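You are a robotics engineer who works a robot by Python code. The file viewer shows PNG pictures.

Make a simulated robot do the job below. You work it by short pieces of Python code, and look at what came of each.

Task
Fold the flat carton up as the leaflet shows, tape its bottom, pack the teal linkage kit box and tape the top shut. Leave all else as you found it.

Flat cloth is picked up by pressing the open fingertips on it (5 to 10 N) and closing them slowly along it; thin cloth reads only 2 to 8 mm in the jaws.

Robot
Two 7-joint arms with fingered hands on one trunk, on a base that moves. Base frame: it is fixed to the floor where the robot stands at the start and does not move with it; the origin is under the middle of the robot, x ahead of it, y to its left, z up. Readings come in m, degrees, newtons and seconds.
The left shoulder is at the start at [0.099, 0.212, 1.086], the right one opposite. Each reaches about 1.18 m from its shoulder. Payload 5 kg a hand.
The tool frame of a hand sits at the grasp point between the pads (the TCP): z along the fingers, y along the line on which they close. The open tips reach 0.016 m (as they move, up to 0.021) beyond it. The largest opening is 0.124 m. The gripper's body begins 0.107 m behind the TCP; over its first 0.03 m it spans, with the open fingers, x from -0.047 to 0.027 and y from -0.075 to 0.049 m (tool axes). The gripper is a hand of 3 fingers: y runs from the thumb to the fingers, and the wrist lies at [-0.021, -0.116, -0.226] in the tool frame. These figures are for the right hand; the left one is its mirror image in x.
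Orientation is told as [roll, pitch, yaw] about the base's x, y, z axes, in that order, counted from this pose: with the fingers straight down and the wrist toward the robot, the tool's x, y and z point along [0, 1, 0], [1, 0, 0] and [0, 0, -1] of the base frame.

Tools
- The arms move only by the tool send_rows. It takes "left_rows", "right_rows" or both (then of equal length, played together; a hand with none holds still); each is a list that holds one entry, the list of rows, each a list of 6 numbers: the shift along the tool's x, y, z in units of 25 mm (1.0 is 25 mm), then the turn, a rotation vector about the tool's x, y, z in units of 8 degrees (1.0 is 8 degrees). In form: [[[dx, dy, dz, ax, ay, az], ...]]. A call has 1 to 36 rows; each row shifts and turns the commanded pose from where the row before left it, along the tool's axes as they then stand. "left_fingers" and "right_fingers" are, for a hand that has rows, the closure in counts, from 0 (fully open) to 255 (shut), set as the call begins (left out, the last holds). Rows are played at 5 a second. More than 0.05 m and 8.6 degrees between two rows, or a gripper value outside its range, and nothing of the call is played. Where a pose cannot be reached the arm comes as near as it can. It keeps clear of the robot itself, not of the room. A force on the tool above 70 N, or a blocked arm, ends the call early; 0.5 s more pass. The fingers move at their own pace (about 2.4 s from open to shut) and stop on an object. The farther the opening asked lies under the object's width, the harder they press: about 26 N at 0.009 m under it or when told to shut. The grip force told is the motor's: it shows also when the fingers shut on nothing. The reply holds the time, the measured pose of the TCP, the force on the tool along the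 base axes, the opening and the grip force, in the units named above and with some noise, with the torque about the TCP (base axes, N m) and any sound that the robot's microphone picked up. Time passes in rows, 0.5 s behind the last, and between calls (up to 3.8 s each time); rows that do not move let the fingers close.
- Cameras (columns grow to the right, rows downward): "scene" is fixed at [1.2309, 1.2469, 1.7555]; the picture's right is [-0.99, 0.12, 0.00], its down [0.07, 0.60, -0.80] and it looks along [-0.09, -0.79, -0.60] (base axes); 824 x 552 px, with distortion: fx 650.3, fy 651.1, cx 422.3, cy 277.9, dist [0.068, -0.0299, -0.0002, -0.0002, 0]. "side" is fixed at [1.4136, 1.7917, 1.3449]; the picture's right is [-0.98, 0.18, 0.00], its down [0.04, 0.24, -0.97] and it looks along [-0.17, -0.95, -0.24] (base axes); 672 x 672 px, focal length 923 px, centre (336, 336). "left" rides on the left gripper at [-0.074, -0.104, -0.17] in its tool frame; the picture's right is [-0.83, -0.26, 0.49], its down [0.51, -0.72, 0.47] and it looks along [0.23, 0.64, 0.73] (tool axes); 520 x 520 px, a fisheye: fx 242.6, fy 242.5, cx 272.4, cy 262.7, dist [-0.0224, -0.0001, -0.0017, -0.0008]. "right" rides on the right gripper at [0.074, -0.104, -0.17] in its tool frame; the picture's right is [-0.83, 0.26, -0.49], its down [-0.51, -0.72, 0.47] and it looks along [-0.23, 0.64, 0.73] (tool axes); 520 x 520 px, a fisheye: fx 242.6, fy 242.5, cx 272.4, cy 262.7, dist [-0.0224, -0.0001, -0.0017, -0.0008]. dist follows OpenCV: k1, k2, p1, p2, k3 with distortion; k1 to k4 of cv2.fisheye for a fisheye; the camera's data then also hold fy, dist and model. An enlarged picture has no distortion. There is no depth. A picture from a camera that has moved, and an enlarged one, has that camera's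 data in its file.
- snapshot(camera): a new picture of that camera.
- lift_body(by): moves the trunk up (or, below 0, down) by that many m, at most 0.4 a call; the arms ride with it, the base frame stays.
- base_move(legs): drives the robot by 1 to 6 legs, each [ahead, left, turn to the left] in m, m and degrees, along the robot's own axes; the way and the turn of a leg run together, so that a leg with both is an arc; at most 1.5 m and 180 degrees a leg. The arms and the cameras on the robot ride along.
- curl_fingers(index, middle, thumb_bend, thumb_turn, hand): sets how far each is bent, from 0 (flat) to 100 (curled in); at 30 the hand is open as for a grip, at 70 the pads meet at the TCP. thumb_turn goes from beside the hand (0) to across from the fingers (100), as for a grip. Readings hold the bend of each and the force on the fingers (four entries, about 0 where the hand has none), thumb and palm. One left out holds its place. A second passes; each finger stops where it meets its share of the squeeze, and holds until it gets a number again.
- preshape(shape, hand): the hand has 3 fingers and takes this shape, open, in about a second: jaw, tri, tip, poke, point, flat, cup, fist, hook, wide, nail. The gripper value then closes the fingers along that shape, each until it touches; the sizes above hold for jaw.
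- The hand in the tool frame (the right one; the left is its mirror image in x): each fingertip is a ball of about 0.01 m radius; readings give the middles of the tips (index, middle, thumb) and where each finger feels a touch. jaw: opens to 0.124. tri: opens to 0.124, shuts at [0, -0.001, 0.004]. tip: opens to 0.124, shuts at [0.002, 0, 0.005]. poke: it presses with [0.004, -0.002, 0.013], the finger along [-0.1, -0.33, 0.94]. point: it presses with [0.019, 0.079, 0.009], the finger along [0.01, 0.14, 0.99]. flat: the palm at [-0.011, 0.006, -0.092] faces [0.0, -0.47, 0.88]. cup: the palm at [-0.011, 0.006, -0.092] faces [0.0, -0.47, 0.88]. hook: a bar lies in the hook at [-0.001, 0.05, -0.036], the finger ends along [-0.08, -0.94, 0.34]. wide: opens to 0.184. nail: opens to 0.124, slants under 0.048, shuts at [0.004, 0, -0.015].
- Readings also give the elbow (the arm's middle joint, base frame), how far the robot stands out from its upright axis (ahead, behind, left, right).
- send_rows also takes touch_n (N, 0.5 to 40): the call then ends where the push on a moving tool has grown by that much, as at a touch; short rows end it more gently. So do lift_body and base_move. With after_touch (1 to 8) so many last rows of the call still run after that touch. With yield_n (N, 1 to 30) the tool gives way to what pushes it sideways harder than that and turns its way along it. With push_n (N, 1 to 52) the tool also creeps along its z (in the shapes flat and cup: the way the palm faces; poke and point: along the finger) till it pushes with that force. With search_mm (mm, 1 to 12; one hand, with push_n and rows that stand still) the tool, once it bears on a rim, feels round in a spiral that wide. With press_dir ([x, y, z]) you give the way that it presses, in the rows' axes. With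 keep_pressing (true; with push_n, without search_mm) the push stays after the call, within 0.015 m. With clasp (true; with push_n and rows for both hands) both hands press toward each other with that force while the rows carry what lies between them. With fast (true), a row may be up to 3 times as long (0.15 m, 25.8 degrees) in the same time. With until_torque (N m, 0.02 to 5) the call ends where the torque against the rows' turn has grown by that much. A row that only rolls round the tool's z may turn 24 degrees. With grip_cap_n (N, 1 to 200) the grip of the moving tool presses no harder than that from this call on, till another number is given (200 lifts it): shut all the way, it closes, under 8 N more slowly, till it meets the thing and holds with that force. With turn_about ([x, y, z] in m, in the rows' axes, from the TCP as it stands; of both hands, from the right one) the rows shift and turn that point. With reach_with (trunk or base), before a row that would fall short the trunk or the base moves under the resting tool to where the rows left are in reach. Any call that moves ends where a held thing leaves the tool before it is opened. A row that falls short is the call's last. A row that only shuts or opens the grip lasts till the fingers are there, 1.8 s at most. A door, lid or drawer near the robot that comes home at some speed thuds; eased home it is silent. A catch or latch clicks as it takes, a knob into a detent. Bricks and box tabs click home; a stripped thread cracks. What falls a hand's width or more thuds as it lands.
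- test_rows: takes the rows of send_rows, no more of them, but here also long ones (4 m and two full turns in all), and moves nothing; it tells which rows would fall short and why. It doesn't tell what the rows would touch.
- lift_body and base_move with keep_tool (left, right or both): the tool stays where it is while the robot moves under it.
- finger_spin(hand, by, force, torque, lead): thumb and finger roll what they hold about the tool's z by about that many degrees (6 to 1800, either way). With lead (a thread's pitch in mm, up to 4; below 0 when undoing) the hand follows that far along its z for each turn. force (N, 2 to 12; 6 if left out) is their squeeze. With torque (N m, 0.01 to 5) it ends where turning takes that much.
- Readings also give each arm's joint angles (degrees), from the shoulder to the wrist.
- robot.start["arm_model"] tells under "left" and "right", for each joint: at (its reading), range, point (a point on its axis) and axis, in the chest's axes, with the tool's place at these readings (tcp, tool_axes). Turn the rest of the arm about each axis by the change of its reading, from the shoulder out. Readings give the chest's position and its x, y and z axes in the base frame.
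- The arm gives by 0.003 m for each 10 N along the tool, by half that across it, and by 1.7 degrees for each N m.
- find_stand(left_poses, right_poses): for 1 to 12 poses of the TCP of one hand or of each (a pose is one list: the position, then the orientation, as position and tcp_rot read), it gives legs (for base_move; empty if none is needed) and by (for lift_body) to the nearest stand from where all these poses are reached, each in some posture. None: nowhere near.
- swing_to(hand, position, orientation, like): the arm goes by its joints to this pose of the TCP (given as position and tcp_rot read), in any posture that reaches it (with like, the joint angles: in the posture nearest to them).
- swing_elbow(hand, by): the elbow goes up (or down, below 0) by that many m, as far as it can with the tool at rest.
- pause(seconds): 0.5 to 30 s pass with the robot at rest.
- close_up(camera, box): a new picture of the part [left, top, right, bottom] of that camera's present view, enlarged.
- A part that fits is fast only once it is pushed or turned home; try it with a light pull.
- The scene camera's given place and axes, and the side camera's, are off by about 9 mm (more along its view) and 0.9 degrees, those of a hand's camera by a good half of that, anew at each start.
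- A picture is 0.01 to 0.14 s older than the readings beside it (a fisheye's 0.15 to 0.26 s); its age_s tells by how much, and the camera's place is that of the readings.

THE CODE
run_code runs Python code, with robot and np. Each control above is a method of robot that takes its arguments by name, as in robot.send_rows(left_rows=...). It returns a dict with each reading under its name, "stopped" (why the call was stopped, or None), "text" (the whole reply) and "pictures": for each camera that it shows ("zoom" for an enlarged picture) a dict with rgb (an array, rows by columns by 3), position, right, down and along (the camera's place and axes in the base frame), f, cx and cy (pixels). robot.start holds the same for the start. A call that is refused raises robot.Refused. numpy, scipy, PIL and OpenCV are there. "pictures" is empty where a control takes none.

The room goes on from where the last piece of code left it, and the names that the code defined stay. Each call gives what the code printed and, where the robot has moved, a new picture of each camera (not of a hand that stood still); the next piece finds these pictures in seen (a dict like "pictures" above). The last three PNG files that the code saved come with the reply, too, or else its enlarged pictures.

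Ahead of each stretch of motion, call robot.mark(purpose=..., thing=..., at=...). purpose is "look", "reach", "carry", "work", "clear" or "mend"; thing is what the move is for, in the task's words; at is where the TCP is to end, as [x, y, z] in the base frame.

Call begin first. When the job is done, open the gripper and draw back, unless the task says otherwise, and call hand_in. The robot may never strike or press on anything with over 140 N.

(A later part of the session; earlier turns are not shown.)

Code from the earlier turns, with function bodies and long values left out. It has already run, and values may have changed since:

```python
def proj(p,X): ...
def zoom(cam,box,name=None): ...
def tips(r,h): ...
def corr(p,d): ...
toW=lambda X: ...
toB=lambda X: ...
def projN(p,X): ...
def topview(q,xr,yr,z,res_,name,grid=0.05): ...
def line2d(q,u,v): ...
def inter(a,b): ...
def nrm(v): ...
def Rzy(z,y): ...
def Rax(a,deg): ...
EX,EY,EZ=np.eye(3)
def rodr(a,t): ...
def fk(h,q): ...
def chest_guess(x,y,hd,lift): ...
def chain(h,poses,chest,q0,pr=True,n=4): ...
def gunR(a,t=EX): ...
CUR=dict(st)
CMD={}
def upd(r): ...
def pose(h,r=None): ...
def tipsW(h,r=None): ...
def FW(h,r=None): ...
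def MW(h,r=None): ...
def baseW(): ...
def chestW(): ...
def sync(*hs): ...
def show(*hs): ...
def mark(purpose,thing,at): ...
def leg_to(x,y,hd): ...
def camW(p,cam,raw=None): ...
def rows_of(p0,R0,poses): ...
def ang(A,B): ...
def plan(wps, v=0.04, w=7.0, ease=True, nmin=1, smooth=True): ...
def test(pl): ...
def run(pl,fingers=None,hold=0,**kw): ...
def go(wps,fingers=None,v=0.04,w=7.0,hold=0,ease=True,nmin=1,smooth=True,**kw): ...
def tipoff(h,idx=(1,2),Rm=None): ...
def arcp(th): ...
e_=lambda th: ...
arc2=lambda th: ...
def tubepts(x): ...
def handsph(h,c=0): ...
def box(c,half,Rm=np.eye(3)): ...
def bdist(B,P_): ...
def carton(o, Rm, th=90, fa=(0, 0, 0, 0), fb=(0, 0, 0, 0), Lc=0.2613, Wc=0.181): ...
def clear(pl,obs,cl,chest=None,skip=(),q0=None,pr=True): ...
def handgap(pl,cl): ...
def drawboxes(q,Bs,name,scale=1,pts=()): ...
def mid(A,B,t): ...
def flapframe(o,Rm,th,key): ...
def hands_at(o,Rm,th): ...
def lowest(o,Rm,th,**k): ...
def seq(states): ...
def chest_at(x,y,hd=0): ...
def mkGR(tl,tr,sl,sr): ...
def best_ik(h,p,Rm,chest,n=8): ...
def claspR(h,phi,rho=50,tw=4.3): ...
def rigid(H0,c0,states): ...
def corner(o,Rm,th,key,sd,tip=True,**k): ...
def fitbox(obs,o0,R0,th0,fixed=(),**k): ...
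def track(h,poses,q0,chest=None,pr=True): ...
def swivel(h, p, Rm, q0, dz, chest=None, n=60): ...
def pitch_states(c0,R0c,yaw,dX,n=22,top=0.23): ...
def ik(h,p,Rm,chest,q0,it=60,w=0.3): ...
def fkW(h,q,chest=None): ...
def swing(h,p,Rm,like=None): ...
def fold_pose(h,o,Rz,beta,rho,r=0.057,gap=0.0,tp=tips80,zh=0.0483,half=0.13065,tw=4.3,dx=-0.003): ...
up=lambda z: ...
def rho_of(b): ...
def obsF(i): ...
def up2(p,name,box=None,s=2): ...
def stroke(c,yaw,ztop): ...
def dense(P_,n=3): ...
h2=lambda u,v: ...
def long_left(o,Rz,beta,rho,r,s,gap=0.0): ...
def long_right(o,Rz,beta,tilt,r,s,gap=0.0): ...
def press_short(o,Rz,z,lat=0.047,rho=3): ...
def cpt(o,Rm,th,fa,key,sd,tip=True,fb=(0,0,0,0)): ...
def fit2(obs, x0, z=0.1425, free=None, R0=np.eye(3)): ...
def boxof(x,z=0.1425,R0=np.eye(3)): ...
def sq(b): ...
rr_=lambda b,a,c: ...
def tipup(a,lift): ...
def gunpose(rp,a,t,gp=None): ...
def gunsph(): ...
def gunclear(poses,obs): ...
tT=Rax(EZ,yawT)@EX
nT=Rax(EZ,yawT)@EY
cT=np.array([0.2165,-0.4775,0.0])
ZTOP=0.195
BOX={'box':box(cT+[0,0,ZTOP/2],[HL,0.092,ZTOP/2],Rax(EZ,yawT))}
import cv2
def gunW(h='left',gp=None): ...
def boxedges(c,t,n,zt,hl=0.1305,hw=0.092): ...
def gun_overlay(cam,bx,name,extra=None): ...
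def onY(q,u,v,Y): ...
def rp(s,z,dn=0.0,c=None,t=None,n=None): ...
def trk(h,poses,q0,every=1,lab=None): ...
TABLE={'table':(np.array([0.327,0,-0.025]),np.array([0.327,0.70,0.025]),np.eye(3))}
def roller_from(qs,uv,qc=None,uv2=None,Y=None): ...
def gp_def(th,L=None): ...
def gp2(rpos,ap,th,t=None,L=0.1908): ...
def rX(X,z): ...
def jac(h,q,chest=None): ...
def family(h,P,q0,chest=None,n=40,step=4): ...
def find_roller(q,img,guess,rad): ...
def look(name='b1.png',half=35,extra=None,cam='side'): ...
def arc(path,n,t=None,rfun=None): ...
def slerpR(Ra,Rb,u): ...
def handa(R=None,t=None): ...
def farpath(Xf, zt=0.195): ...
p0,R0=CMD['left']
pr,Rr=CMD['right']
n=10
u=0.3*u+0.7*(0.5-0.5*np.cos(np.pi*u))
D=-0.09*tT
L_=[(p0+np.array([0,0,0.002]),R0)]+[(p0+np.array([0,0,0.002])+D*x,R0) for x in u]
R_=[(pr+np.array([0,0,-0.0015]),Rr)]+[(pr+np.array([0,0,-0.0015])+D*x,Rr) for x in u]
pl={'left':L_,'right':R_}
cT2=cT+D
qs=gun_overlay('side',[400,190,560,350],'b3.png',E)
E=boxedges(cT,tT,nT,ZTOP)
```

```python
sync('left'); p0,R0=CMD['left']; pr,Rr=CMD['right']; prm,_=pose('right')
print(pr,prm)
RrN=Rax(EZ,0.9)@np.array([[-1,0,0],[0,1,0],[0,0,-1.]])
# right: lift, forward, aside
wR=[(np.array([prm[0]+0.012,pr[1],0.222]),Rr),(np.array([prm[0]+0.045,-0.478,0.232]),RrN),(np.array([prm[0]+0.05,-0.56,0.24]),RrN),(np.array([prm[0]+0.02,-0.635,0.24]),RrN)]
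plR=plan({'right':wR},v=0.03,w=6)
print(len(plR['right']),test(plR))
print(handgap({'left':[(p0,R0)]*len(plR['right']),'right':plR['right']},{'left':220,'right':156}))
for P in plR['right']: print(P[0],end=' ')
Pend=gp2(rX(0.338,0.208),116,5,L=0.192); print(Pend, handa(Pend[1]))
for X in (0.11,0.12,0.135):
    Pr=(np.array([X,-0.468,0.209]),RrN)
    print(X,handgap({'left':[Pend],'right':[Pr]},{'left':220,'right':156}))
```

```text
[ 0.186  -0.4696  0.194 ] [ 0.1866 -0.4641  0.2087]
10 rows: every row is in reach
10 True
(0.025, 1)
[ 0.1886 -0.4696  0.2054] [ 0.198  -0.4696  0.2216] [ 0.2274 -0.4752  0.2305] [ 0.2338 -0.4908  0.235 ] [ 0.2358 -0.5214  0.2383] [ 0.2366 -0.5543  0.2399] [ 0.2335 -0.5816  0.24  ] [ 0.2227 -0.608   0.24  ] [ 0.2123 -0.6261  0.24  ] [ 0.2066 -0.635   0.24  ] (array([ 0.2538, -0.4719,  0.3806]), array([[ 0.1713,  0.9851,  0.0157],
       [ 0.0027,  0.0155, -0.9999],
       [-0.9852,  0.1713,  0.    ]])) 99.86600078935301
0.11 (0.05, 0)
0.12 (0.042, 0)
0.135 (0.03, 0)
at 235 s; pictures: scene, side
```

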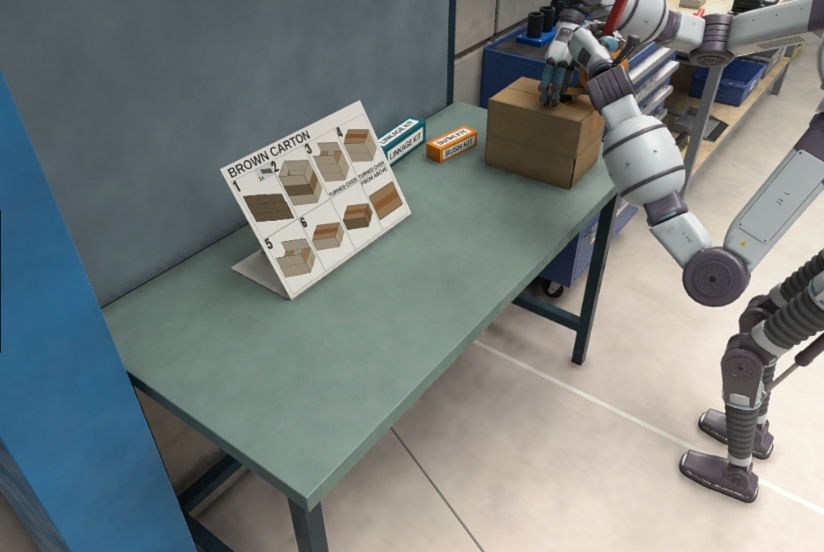

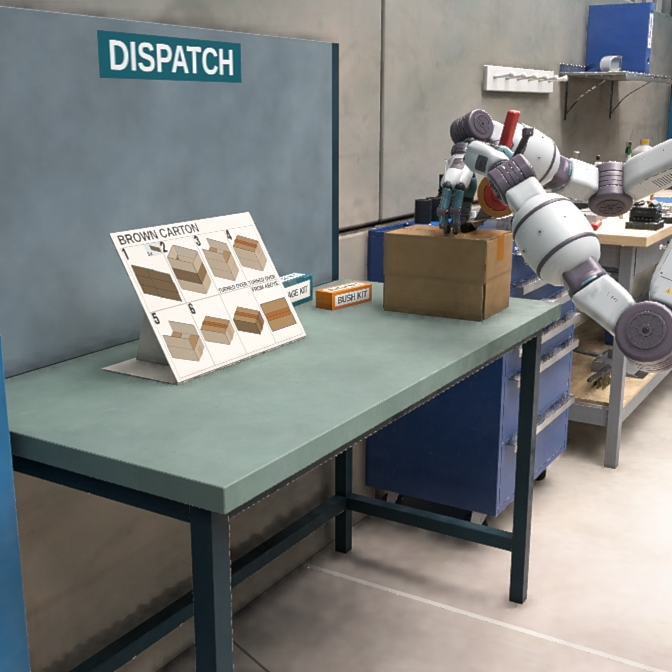

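```python
n=len(plR['right'])
pl={'right':plR['right'],'left':[(p0+np.array([0,0,-0.002])*min(1,(k+1)/2),R0) for k in range(n)]}
mark('clear','carton: right hand off the seam',plR['right'][-1][0])
r=run(pl)
show('left','right')
ro,qs=look()
qc=gun_overlay('scene',[480,50,620,190],'b2.png',E)
```

```text
t 237.3 stopped: None
   heard: rip, rip
left p [ 0.0901 -0.4757  0.3813] z [ 0.02 -1.    0.  ] y [0.99 0.02 0.17] F [ 0.8 -0.2 -0.2] M [ 0.03 -0.31 -0.01] w 0.0172 g 25.2 ff [15.4, 9.6, 0.1, 0.1, 25.0, 0.1] q [ 28.  26.  -5. 126.  79. -43.  51.]
right p [ 0.2039 -0.6303  0.2449] z [-0.    0.02 -1.  ] y [-0.02  1.    0.02] F [-0.1  0.3  0.1] M [-0.01  0.   -0.02] w 0.0482 g 0.2 ff [0.0, 0.0, 0.0, 0.0, 0.0, 0.1] q [ 74.  34. -44.  91.  90. -88. -44.]
roller [ 0.1719 -0.4558  0.2078] local [ 0.1847  0.0521 -0.0191] len 0.1919 deflection 4.6 a' 115.2
at 237 s; pictures: scene, right, side, b1.png, b2.png
```

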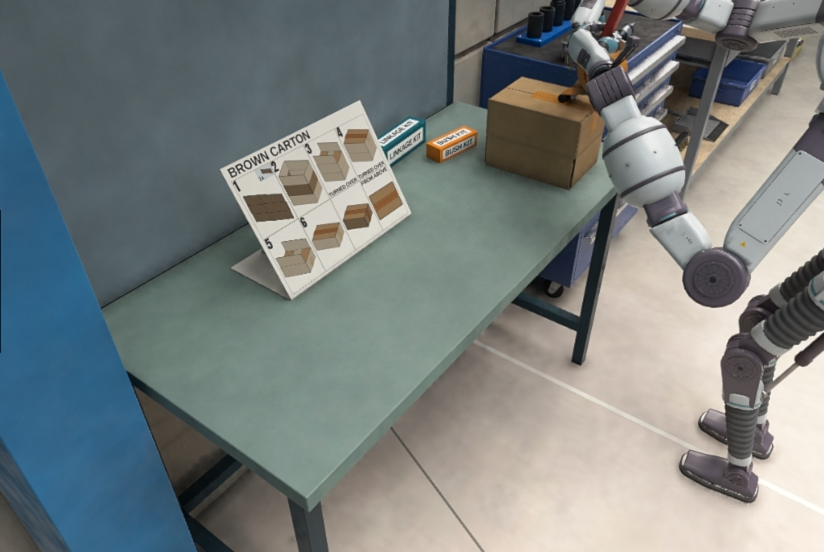

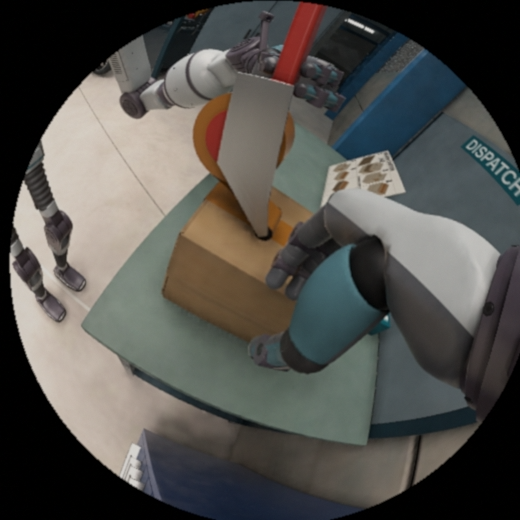

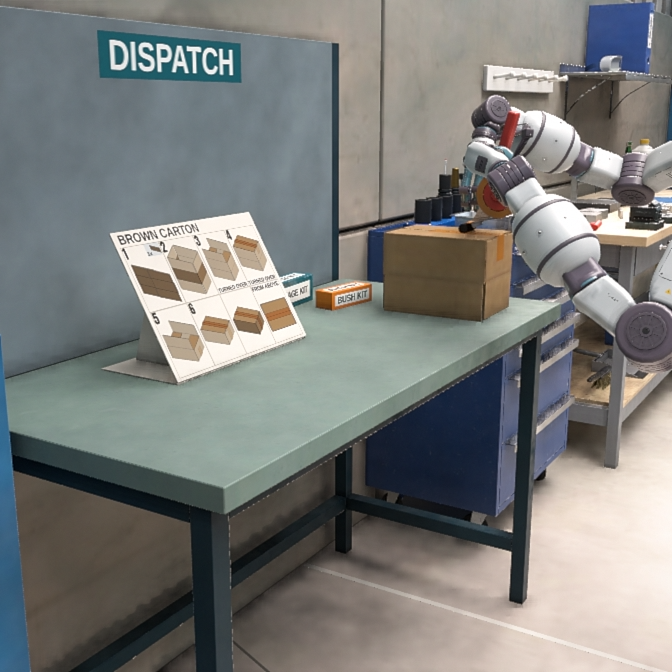

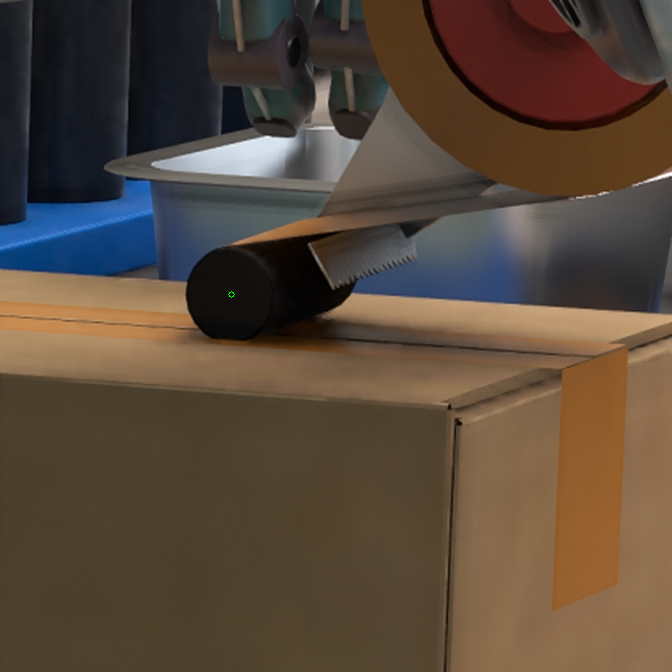

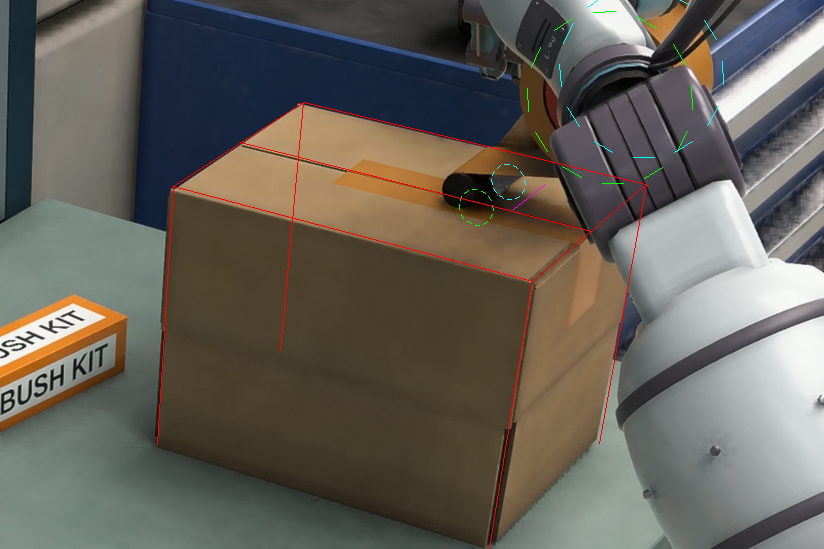

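```python
sync('left','right'); p0,R0=CMD['left']; pr,Rr=CMD['right']
pe=p0+tT*(0.333-0.172); pe[2]=p0[2]-0.002; pe[1]-=0.001
n=24; u=np.arange(1,n+1)/n; u=0.7*u+0.3*(0.5-0.5*np.cos(np.pi*u))
L_=[(p0+(pe-p0)*x+np.array([0,0,-0.002*(min(1,4*x)-x)]),R0) for x in u]
pr2=np.array([0.12,-0.615,0.24]); v=np.clip(np.arange(1,n+1)/n*1.5-0.5,0,1); v=0.5-0.5*np.cos(np.pi*v)
R_=[(pr+(pr2-pr)*x,slerpR(Rr,RrN,x)) for x in v]
pl={'left':L_,'right':R_}
print(handgap(pl,{'left':220,'right':156}))
mark('work','tape gun: roll the tape on to the far edge',pe)
r=run(pl)
show('left','right')
ro,qs=look()
qc=gun_overlay('scene',[470,50,610,190],'b2.png',E)
```

```text
(0.082, 13)
t 242.5 stopped: None
   heard: rip, rip, rip, rip
left p [ 0.2512 -0.4739  0.3776] z [ 0.02 -1.    0.  ] y [0.98 0.02 0.17] F [ 0.3 -0.1 -0.2] M [ 0.06 -0.46  0.05] w 0.0176 g 26.0 ff [14.9, 10.8, 0.1, 0.1, 25.3, 0.0] q [ 44.  20. -10. 102.  86. -45.  38.]
right p [ 0.1228 -0.6161  0.2412] z [ 0.    0.01 -1.  ] y [-0.01  1.    0.01] F [-0.3 -0.1  0.4] M [0.01 0.01 0.  ] w 0.0482 g 0.1 ff [0.0, 0.0, 0.0, 0.0, 0.0, 0.0] q [ 70.  38. -43. 106.  89. -87. -34.]
roller [ 0.3381 -0.4537  0.2071] local [ 0.1829  0.0566 -0.0191] len 0.1915 deflection 6.1 a' 117.0
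at 242 s; pictures: scene, right, left, side, b1.png, b2.png
```

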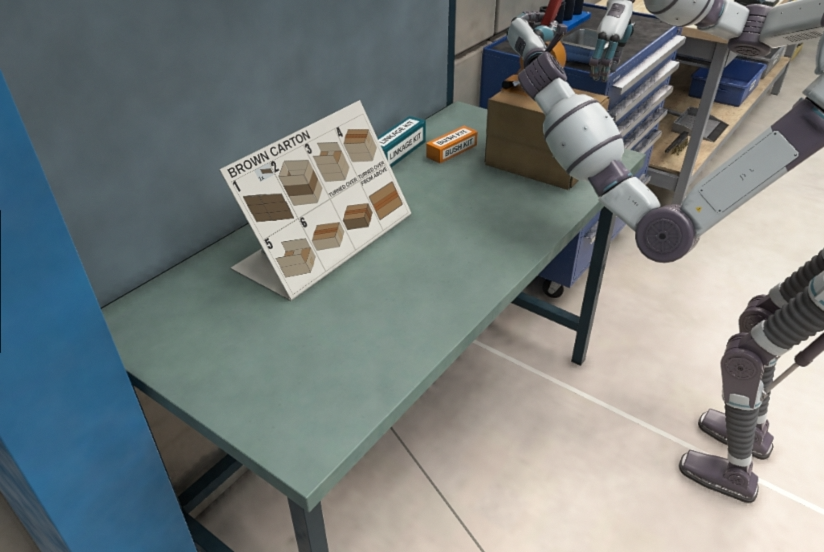

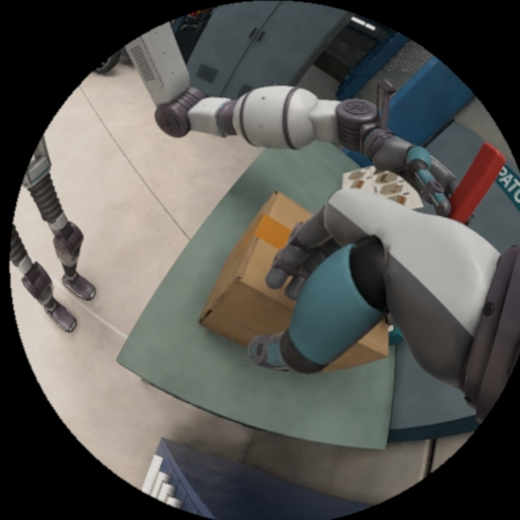

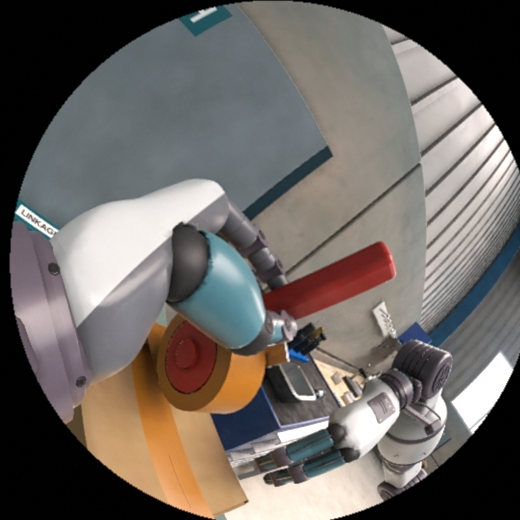

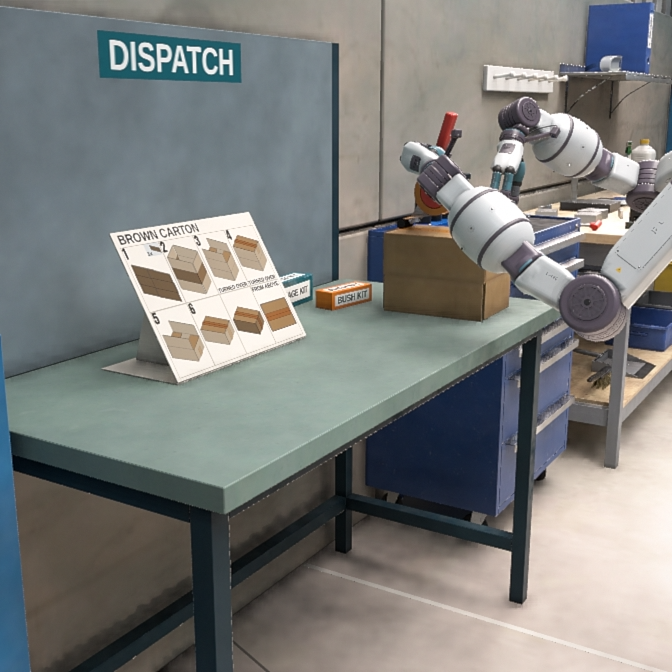

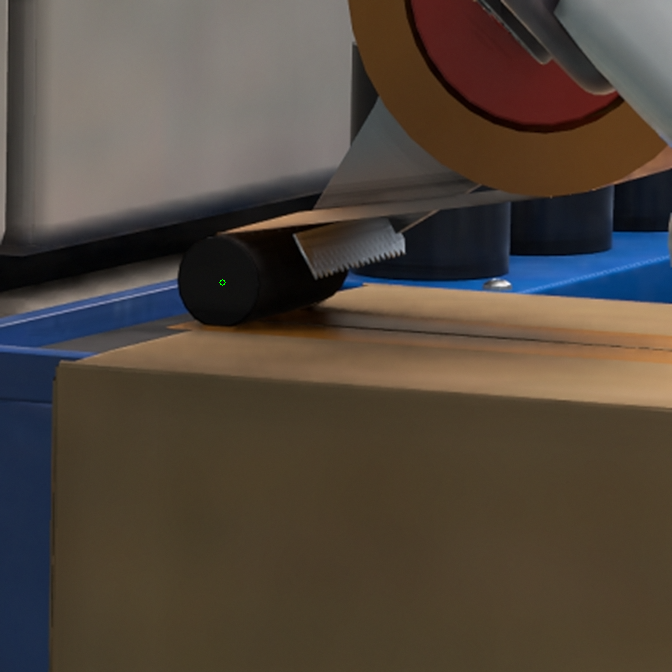

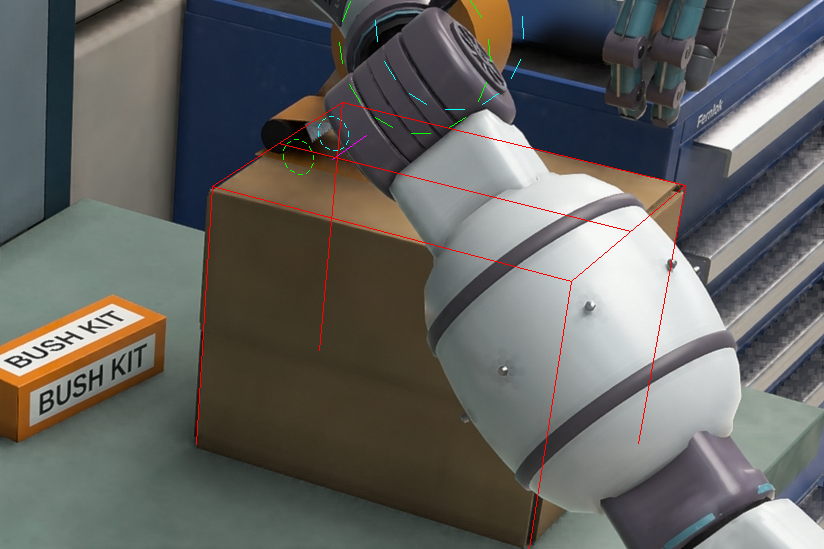

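```python
print(baseW())
ch=chest_at(baseW()[0]+0.13,baseW()[1],baseW()[2])
P_=arc(farpath(0.351)[1:],30)
Q=track('left',[pose('left')]+P_,np.array(CUR['left_joint angles']),chest=ch)
Q=track('right',[pose('right'),(np.array([0.12,-0.468,0.209]),RrN)],np.array(CUR['right_joint angles']),chest=ch)
mark('work','tape gun: step up so that it reaches round the far edge',pose('left')[0])
r=upd(robot.base_move(legs=[[0.13,0,0]],keep_tool='both'))
show('left','right'); print(baseW())
ro,qs=look()
```

```text
(np.float64(-0.5052734107244802), np.float64(-0.5463937399109103), np.float64(1.1604449759621431))
left end [ 74.  18. -28.  51.  85. -86. 101.] max step 20 min|q6| 42 max err 0.000 margins [ 94.  41. 119.  22.  79.  26.  68.]
right end [ 67.  29. -53. 122.  76. -83. -13.] max step 20 min|q6| 83 max err 0.000 margins [103.  52.  94.  18.  75.  31. 149.]
t 245.7 stopped: None
left p [ 0.2492 -0.4743  0.379 ] z [ 0.02 -1.    0.  ] y [0.99 0.02 0.17] F [ 0.5 -0.1 -1.1] M [ 0.05 -0.39  0.03] w 0.0175 g 26.0 ff [14.8, 10.3, 0.1, 0.1, 25.0, 0.1] q [ 31.  25.  -6. 122.  80. -43.  48.]
right p [ 0.1196 -0.6152  0.2407] z [-0. -0. -1.] y [-0.01  1.   -0.  ] F [-0.8  0.2  0.3] M [-0.   -0.04 -0.01] w 0.0482 g 0.0 ff [0.0, 0.0, 0.0, 0.1, 0.0, 0.1] q [ 63.  45. -41. 126.  89. -84. -23.]
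(np.float64(-0.38097087608955094), np.float64(-0.5464931548605482), np.float64(1.2604449759621446))
roller [ 0.3341 -0.4541  0.2073] local [ 0.1836  0.0547 -0.0191] len 0.1916 deflection 5.4 a' 116.3
at 246 s; pictures: scene, side, b1.png
```

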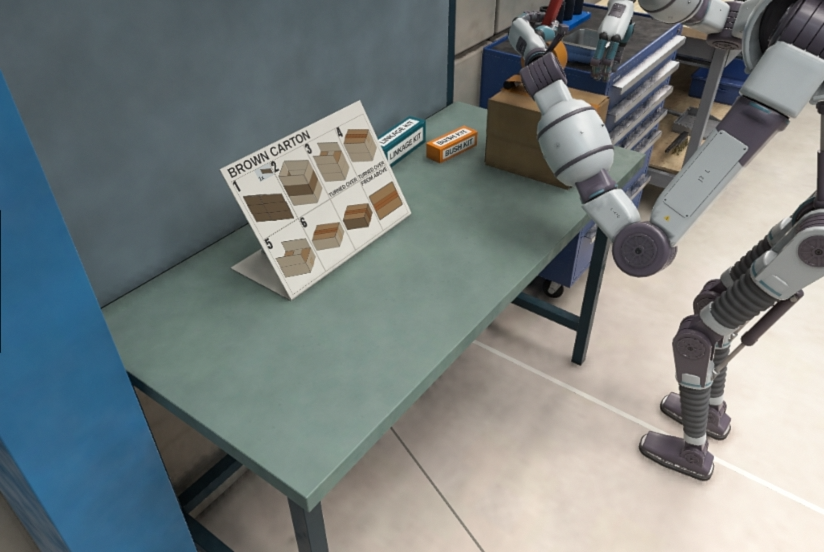

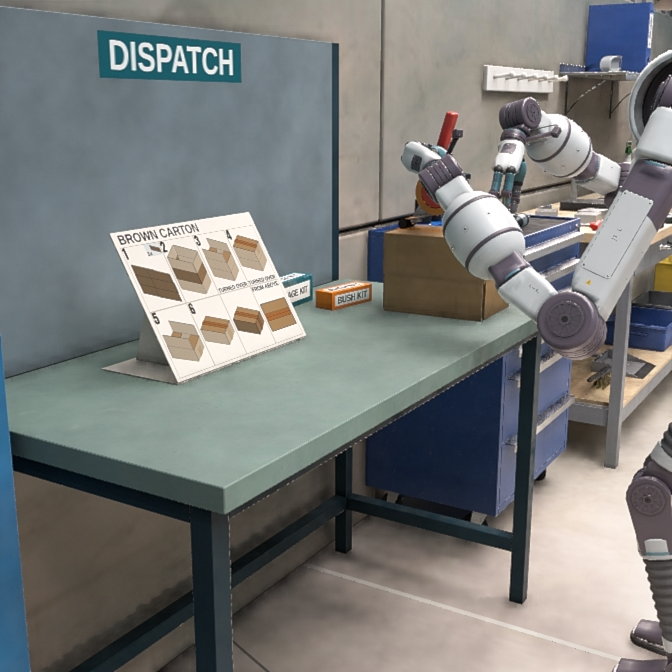

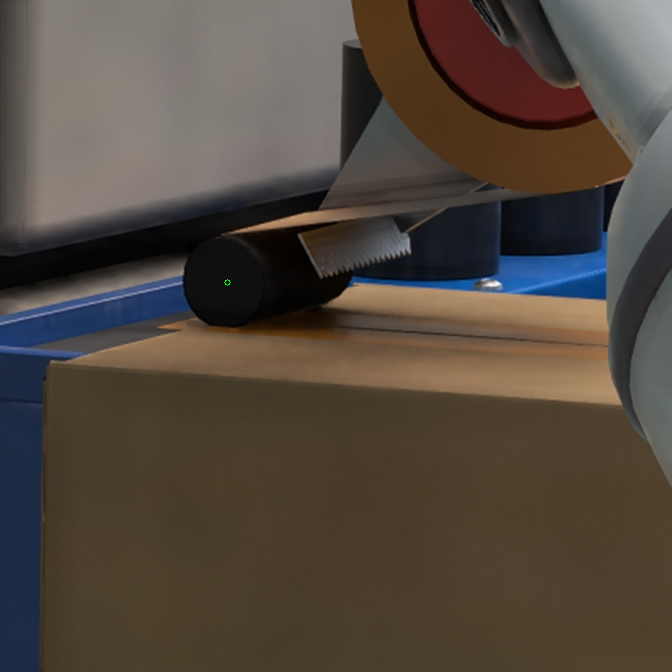

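```python
print(onY(qs,45,400,-0.383),onY(qs,52,362,-0.383),onY(qs,160,327,-0.452))
sync('left','right')
wR=[(np.array([0.12,-0.55,0.238]),RrN),(np.array([0.12,-0.487,0.228]),RrN),(np.array([0.12,-0.480,0.2145]),RrN)]
plR=plan({'right':wR},v=0.03,w=6)
print(handgap({'left':[pose('left')]*len(plR['right']),'right':plR['right']},{'left':220,'right':156}))
plR['right']+=[(np.array([0.12,-0.480,z]),RrN) for z in (0.210,0.207,0.2045)]
mark('reach','carton: hold it down at the near end',plR['right'][-1][0])
r=run(plR,hold=2)
show('left','right')
```

```text
[ 0.3488 -0.383   0.1837] [ 0.347  -0.383   0.1935] [ 0.3523 -0.452   0.1946]
(0.037, 5)
t 248.2 stopped: None
left p [ 0.2485 -0.4743  0.3789] z [ 0.02 -1.   -0.  ] y [0.98 0.02 0.18] F [-0.5  0.1  0.7] M [ 0.07 -0.37  0.03] w 0.0173 g 26.0 ff [15.5, 10.4, 0.0, 0.1, 26.0, 0.1] q [ 31.  25.  -6. 122.  81. -43.  47.]
right p [ 0.1201 -0.48    0.2082] z [ 0. -0. -1.] y [-0.01  1.   -0.  ] F [ 1.1 -0.8 12.8] M [0.14 0.16 0.02] w 0.0482 g 0.1 ff [8.4, 0.1, 0.0, 0.0, 4.5, 0.1] q [ 66.  30. -51. 122.  76. -83. -14.]
at 248 s; pictures: scene, right, side
```

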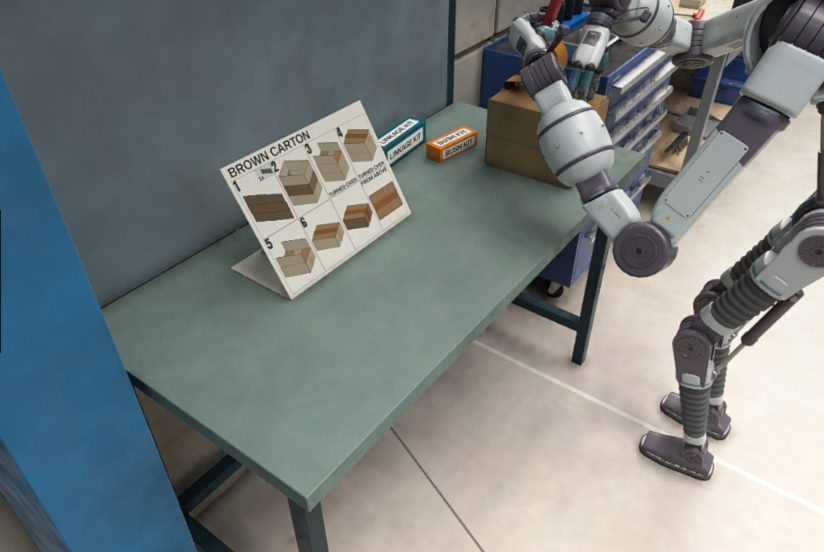

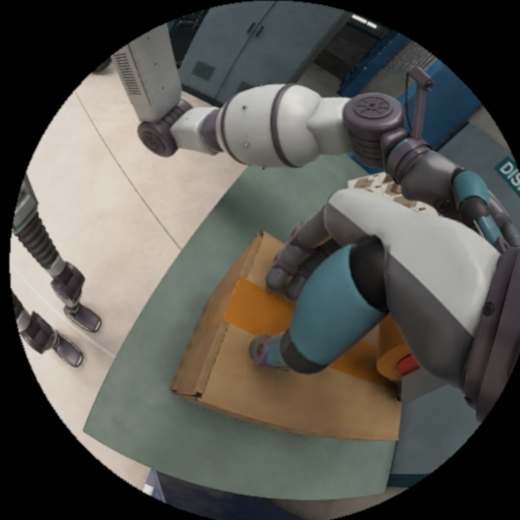

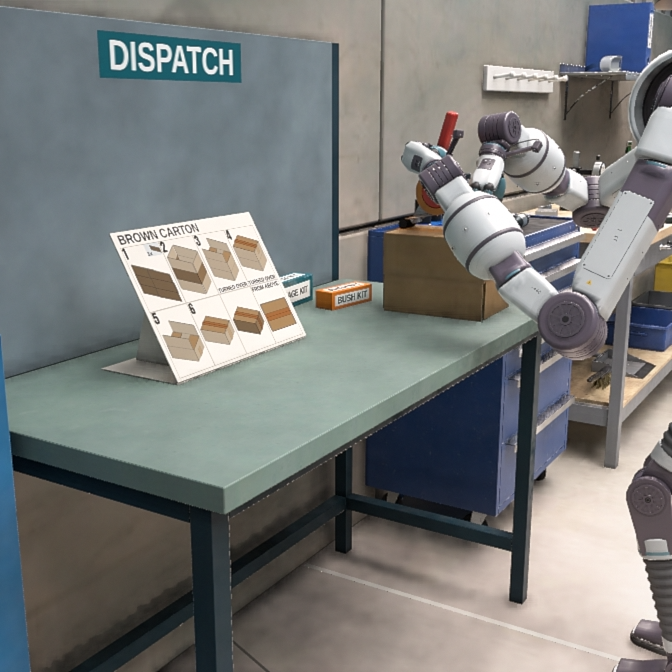

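```python
sync('left')
def arc(path,n,t=None,rfun=None,L=0.1918,e=0.5):
    P=np.array(path,float); s=np.r_[0,np.cumsum(np.abs(np.diff(P[:,2]))*0.0033+np.hypot(np.diff(P[:,0]),np.diff(P[:,1])))]; s/=s[-1]
    u=np.arange(1,n+1)/n; u=(1-e)*u+e*(0.5-0.5*np.cos(np.pi*u))
    out=[]
    for x in u:
        X,z,ap,th=[np.interp(x,s,P[:,k]) for k in range(4)]
        out.append(gp2((rfun or rX)(X,z),ap,th,t,L))
    return out
path=[(0.334,0.2073,116.3,5.4),(0.345,0.2085,108,2.5),(0.352,0.210,92,1.5),(0.360,0.208,70,2.5),(0.3665,0.200,48,3.5),(0.368,0.190,29,4.5)]
print(gp2(rX(*path[0][:2]),*path[0][2:],L=0.1918)[0],CMD['left'][0])
P_=arc(path,18)
pl={'left':P_}; print(test(pl))
WALL={'wall':(np.array([0.705,0,0.5]),np.array([0.05,0.75,0.6]),np.eye(3))}
KITS={'bush':(np.array([0.465,-0.393,0.0225]),np.array([0.03,0.082,0.0225]),np.eye(3)),'teal':(np.array([0.582,-0.285,0.035]),np.array([0.0275,0.11,0.035]),Rax(EZ,4.4))}
LEAF={'leaf':(np.array([0.5,0.1625,0.13]),np.array([0.145,0.2125,0.135]),np.eye(3))}
Pdown=arc([(0.368,0.190,29,4.5),(0.3645,0.184,27,8.3),(0.3645,0.122,27,8.3)],8)
clear({'left':P_+Pdown},{**BOX,**WALL,**KITS,**LEAF,**TABLE},{'left':220})
gunclear(P_+Pdown,{**WALL,**KITS})
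```

```text
[ 0.249  -0.472   0.3792] [ 0.2485 -0.4743  0.3789]
18 rows: every row is in reach
True
left [((0.043, 25, 40), 'wall'), ((0.074, 25, 4), 'teal'), ((0.087, 5, 45), 'table'), ((0.097, 25, 16), 'bush'), ((0.097, 25, 44), 'leaf')] margin (23, 0.0, 0) maxerr 0.0 [ 74.  18. -30.  50.  86. -84.  98.]
gun [((0.004, 25, 32), 'wall'), ((0.119, 25, 1), 'bush'), ((0.145, 25, 28), 'teal')]
at 248 s; pictures: scene, side
```

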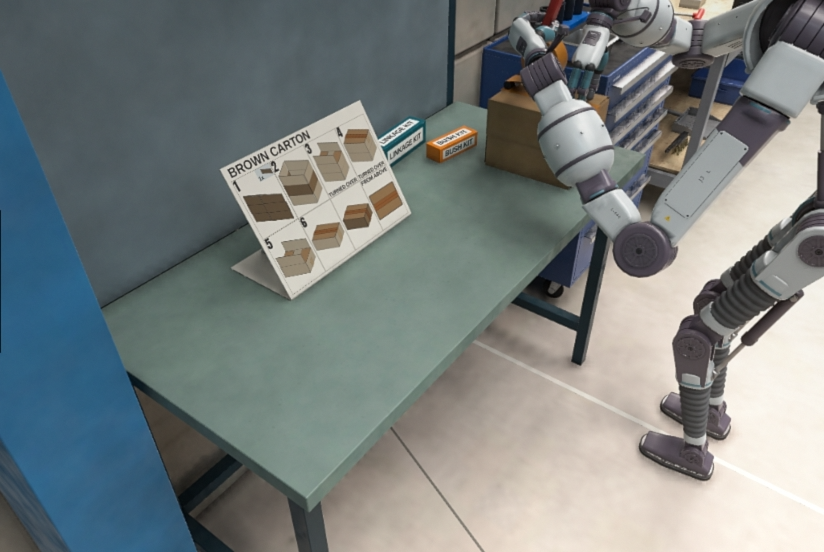

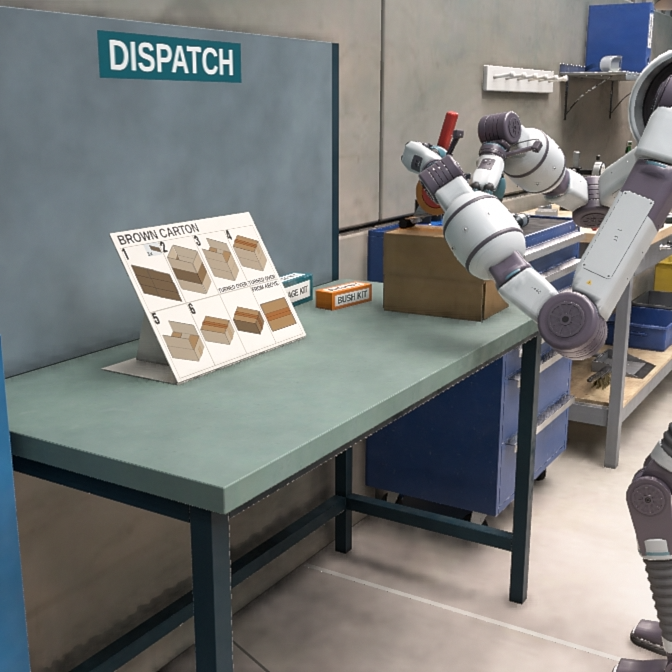

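```python
mark('work','tape gun: roll round the far edge',P_[-1][0])
r=run(pl,hold=2)
show('left','right')
ro,qs=look()
qc=gun_overlay('scene',[420,20,560,160],'b2.png',E)
```

```text
t 252.6 stopped: None
left p [ 0.5337 -0.4689  0.2801] z [ 0.01 -1.    0.  ] y [ 0.22  0.   -0.97] F [-0.8  0.2 -3.1] M [ 0.   -0.3  -0.01] w 0.0176 g 26.3 ff [15.0, 12.3, 0.1, 0.0, 23.5, 0.0] q [ 74.  17. -24.  57.  81. -86. 100.]
right p [ 0.1199 -0.48    0.2085] z [-0. -0. -1.] y [-0.01  1.    0.  ] F [ 0.3 -0.8 12.8] M [-0.16  0.1   0.06] w 0.0468 g 0.1 ff [4.6, 0.0, 0.0, 0.1, 8.3, 0.0] q [ 66.  30. -51. 122.  76. -83. -14.]
roller [ 0.4004 -0.4521  0.2061] local [ 0.1462  0.0424 -0.0189] len 0.1522 deflection 5.0 a' 29.0
at 253 s; pictures: scene, left, side, b1.png, b2.png
```

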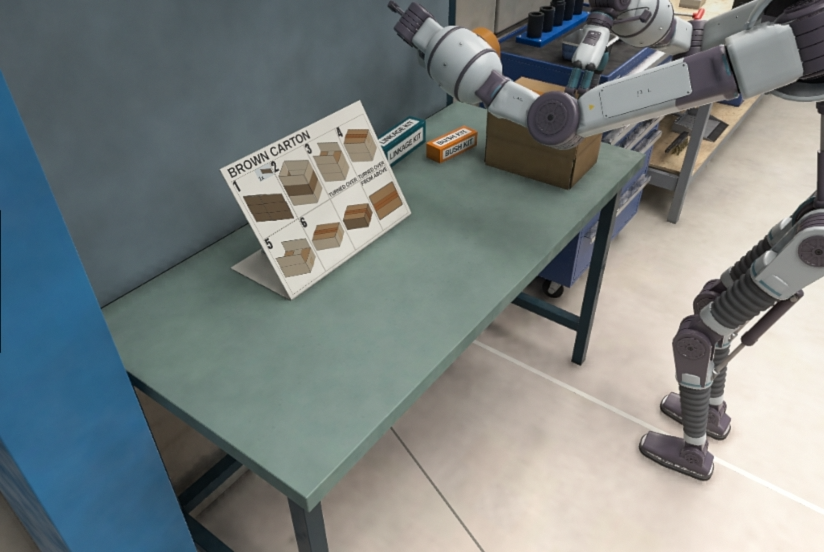

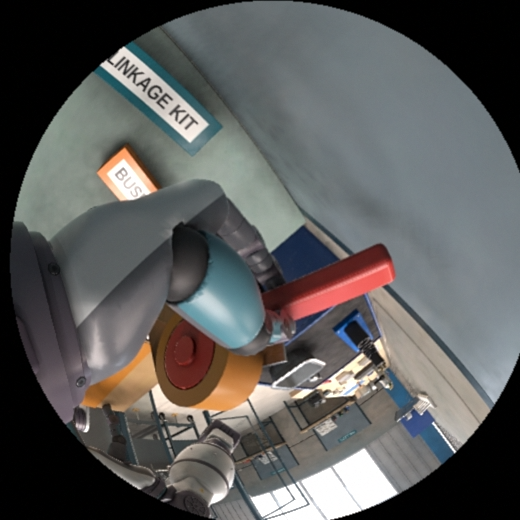

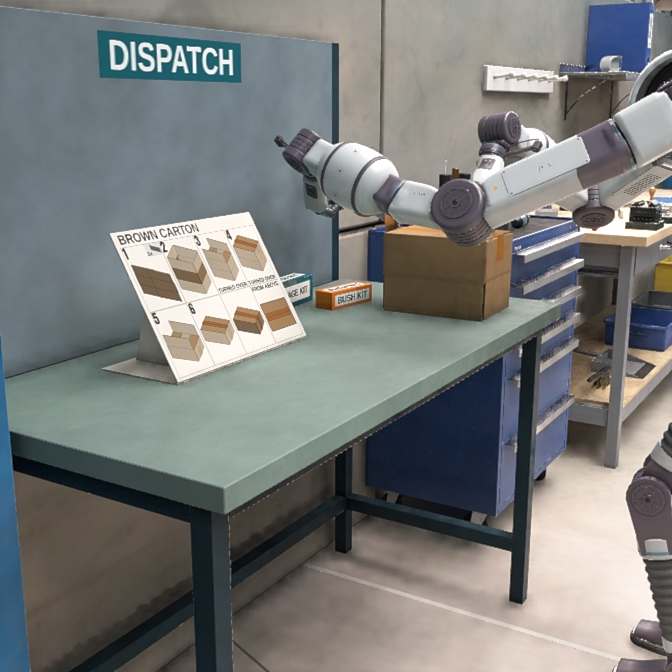

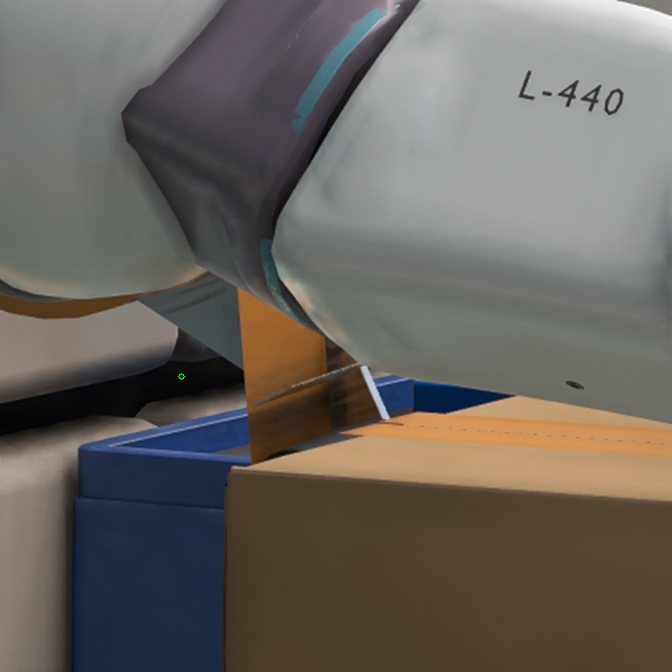

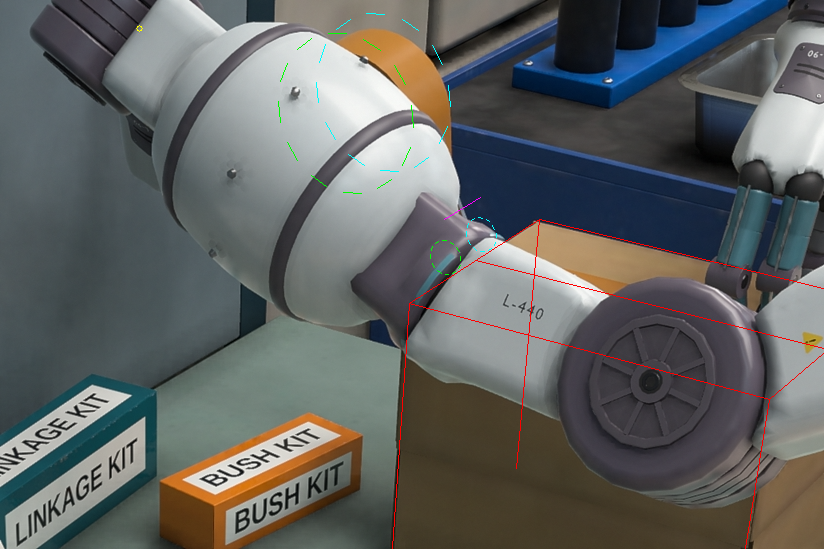

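```python
print(handa())
P_=arc([(0.367,0.186,29.5,5.3),(0.3635,0.182,29,8.5),(0.3635,0.168,29,8.5)],6,e=0.3)
mark('work','tape gun: roll the tail down the far wall',P_[-1][0])
r=run({'left':P_},hold=2)
show('left','right'); print([(k,r[k]) for k in r if 'mean' in k])
zoom('side',[350,200,420,270],'b1.png');
```

```text
12.899922297538438
t 255.0 stopped: None
left p [ 0.5296 -0.4687  0.2579] z [ 0.01 -1.    0.  ] y [ 0.15  0.   -0.99] F [ 1.  -0.4 -4.1] M [ 0.08 -0.38  0.  ] w 0.0186 g 26.4 ff [14.0, 15.0, 0.0, 0.0, 24.9, 0.1] q [ 73.  17. -24.  55.  81. -88. 102.]
right p [ 0.1198 -0.4797  0.2082] z [-0. -0. -1.] y [-0.01  1.   -0.  ] F [-0.6  0.4 12.1] M [-0.2   0.09  0.09] w 0.0492 g 0.1 ff [4.3, 0.0, 0.0, 0.0, 7.9, 0.0] q [ 66.  30. -51. 122.  76. -84. -14.]
[('left_mean force', [0.64, -0.52, -4.16]), ('right_mean force', [0.33, 0.19, 12.78])]
at 255 s; pictures: scene, left, side, b1.png
```

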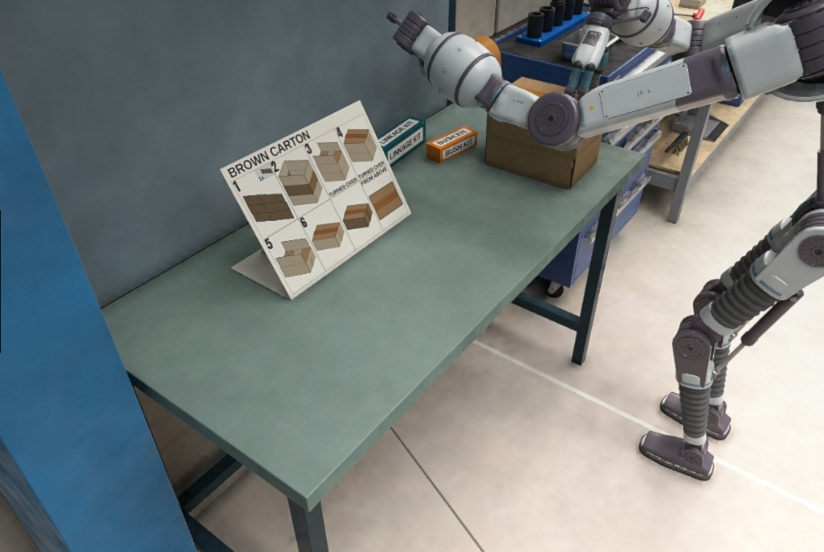

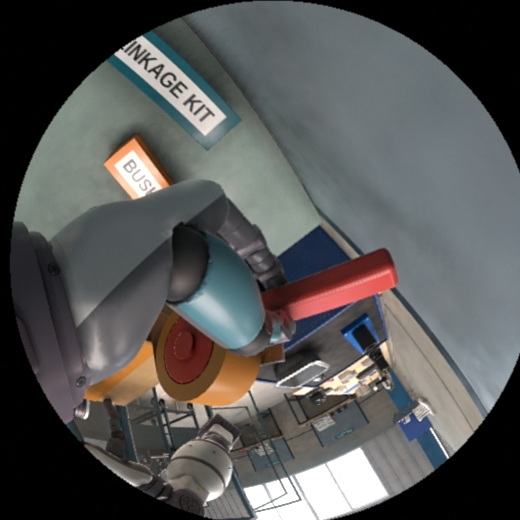

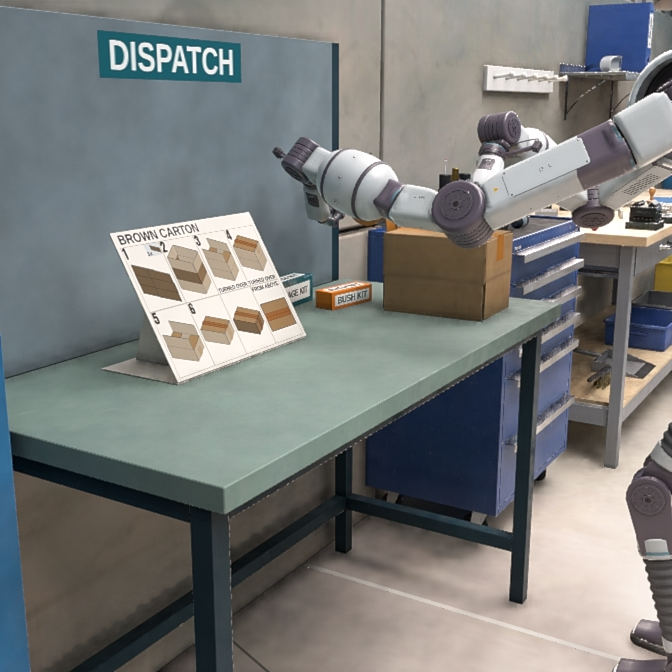

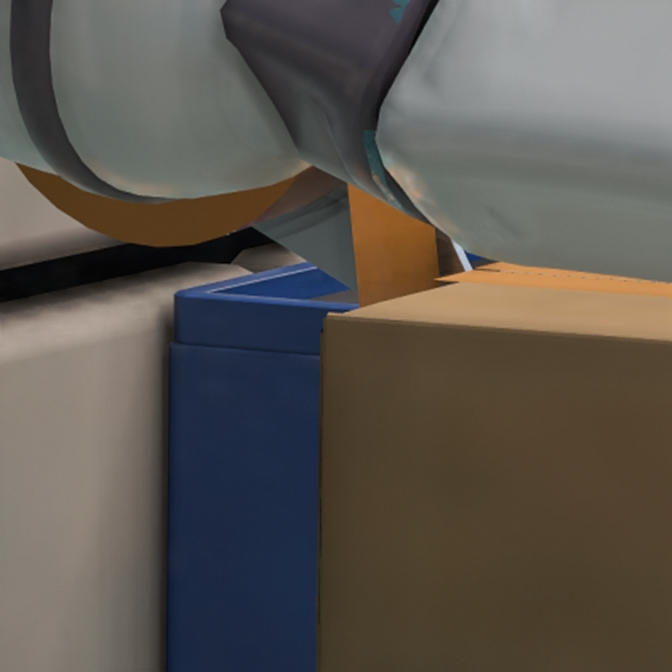

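```python
def theta_left(name=None):
    z=robot.snapshot(camera='left')['pictures']['left']; q=camW(z,'left'); p,R=pose('left')
    im=z['rgb'].astype(float); red=(im[...,0]>1.6*im[...,1])&(im[...,0]>1.5*im[...,2])&(im[...,0]>60)
    red[:, :300]=False; red[330:]=False; red[:150]=False
    best=[]
    for th in np.arange(-25,30,0.5):
      for dx in (-0.006,-0.003,0,0.003,0.006):
        Rz_=Rax(EZ,th)
        cs=np.array([[x+dx,0.0008+y,0.0039+zz] for x in (-0.1017,-0.02) for y in (-0.0085,0.0085) for zz in (-0.016,0.016)])
        uv=np.array([np.array(proj(q,p+R@(Rz_@c))).ravel() for c in cs])
        m=np.zeros(red.shape,np.uint8); cv2.fillConvexPoly(m,cv2.convexHull((uv*8).astype(np.int32)),1,shift=3); m[:,:300]=0
        m=m>0; best.append(((m&red).sum()/max(1,(m|red).sum()),th,dx))
    best.sort(reverse=True); return best[:3]
print(theta_left())
```

```text
[(np.float64(0.9466494845360824), np.float64(12.0), 0.003), (np.float64(0.9384813384813385), np.float64(12.5), 0.003), (np.float64(0.9381892793023853), np.float64(11.5), 0.003)]
at 255 s; pictures: none, as the robot has not moved
```

```python
sync('left'); pr,Rr=CMD['right']; print(pr)
LG=0.193
L_=[CMD['left']]*2+arc([(0.365,0.1565,31.7,12),(0.355,0.170,24,10),(0.315,0.183,14,9)],9,L=LG,e=0.6)
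R_=[(pr+np.array([0,0,0.005]),Rr),(pr+np.array([0,0,0.009]),Rr)]
u=np.arange(1,10)/9; u=0.4*u+0.6*(0.5-0.5*np.cos(np.pi*u))
R_+=[(pr+np.array([0,0,0.009])-0.045*tT*x,Rr) for x in u]
R_+=[(pr+np.array([0,0,dz])-0.045*tT,Rr) for dz in (0.009,0.005,0.002,-0.0005)]
L_+=[L_[-1]]*4
pl={'left':L_,'right':R_}; print(test(pl))
clear({'left':L_},{**WALL,**KITS,**LEAF,**TABLE},{'left':220})
mark('mend','carton: push it nearer so that the tape gun can bear on its far wall',L_[-1][0])
r=run(pl,hold=2)
show('left','right'); print(theta_left())
cT2=cT-0.05*tT
E=boxedges(cT2,tT,nT,ZTOP)
qs=gun_overlay('side',[380,200,550,370],'b1.png',E); qc=gun_overlay('scene',[480,60,650,230],'b2.png',E)
```

```text
[ 0.12   -0.48    0.2045]
15 rows: every row is in reach
True
left [((0.039, 5, 40), 'wall'), ((0.097, 14, 44), 'leaf'), ((0.107, 14, 4), 'teal'), ((0.115, 14, 4), 'bush'), ((0.16, 14, 4), 'table')] margin (22, 0.0, 8) maxerr 0.0 [ 74.  19. -31.  54.  89. -93. 112.]
t 258.7 stopped: None
left p [ 0.5015 -0.4684  0.2274] z [ 0.02 -1.   -0.  ] y [-0.1  -0.   -0.99] F [ 0.4 -0.6 -4.8] M [ 0.05 -0.29  0.03] w 0.0185 g 26.0 ff [15.6, 12.3, 0.0, 0.0, 23.7, 0.0] q [ 73.  17. -24.  54.  84. -96. 112.]
right p [ 0.0738 -0.4808  0.2084] z [-0. -0. -1.] y [-0.01  1.   -0.  ] F [-1.4 -0.7 15.6] M [-0.18  0.15  0.04] w 0.0487 g 0.0 ff [5.8, 0.0, 0.0, 0.0, 9.5, 0.0] q [ 64.  31. -52. 128.  75. -84.  -9.]
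[(np.float64(0.9451282051282052), np.float64(6.0), 0), (np.float64(0.9400874260735408), np.float64(5.5), 0), (np.float64(0.9371326348070534), np.float64(6.5), 0)]
at 259 s; pictures: scene, right, left, side, b1.png, b2.png
```

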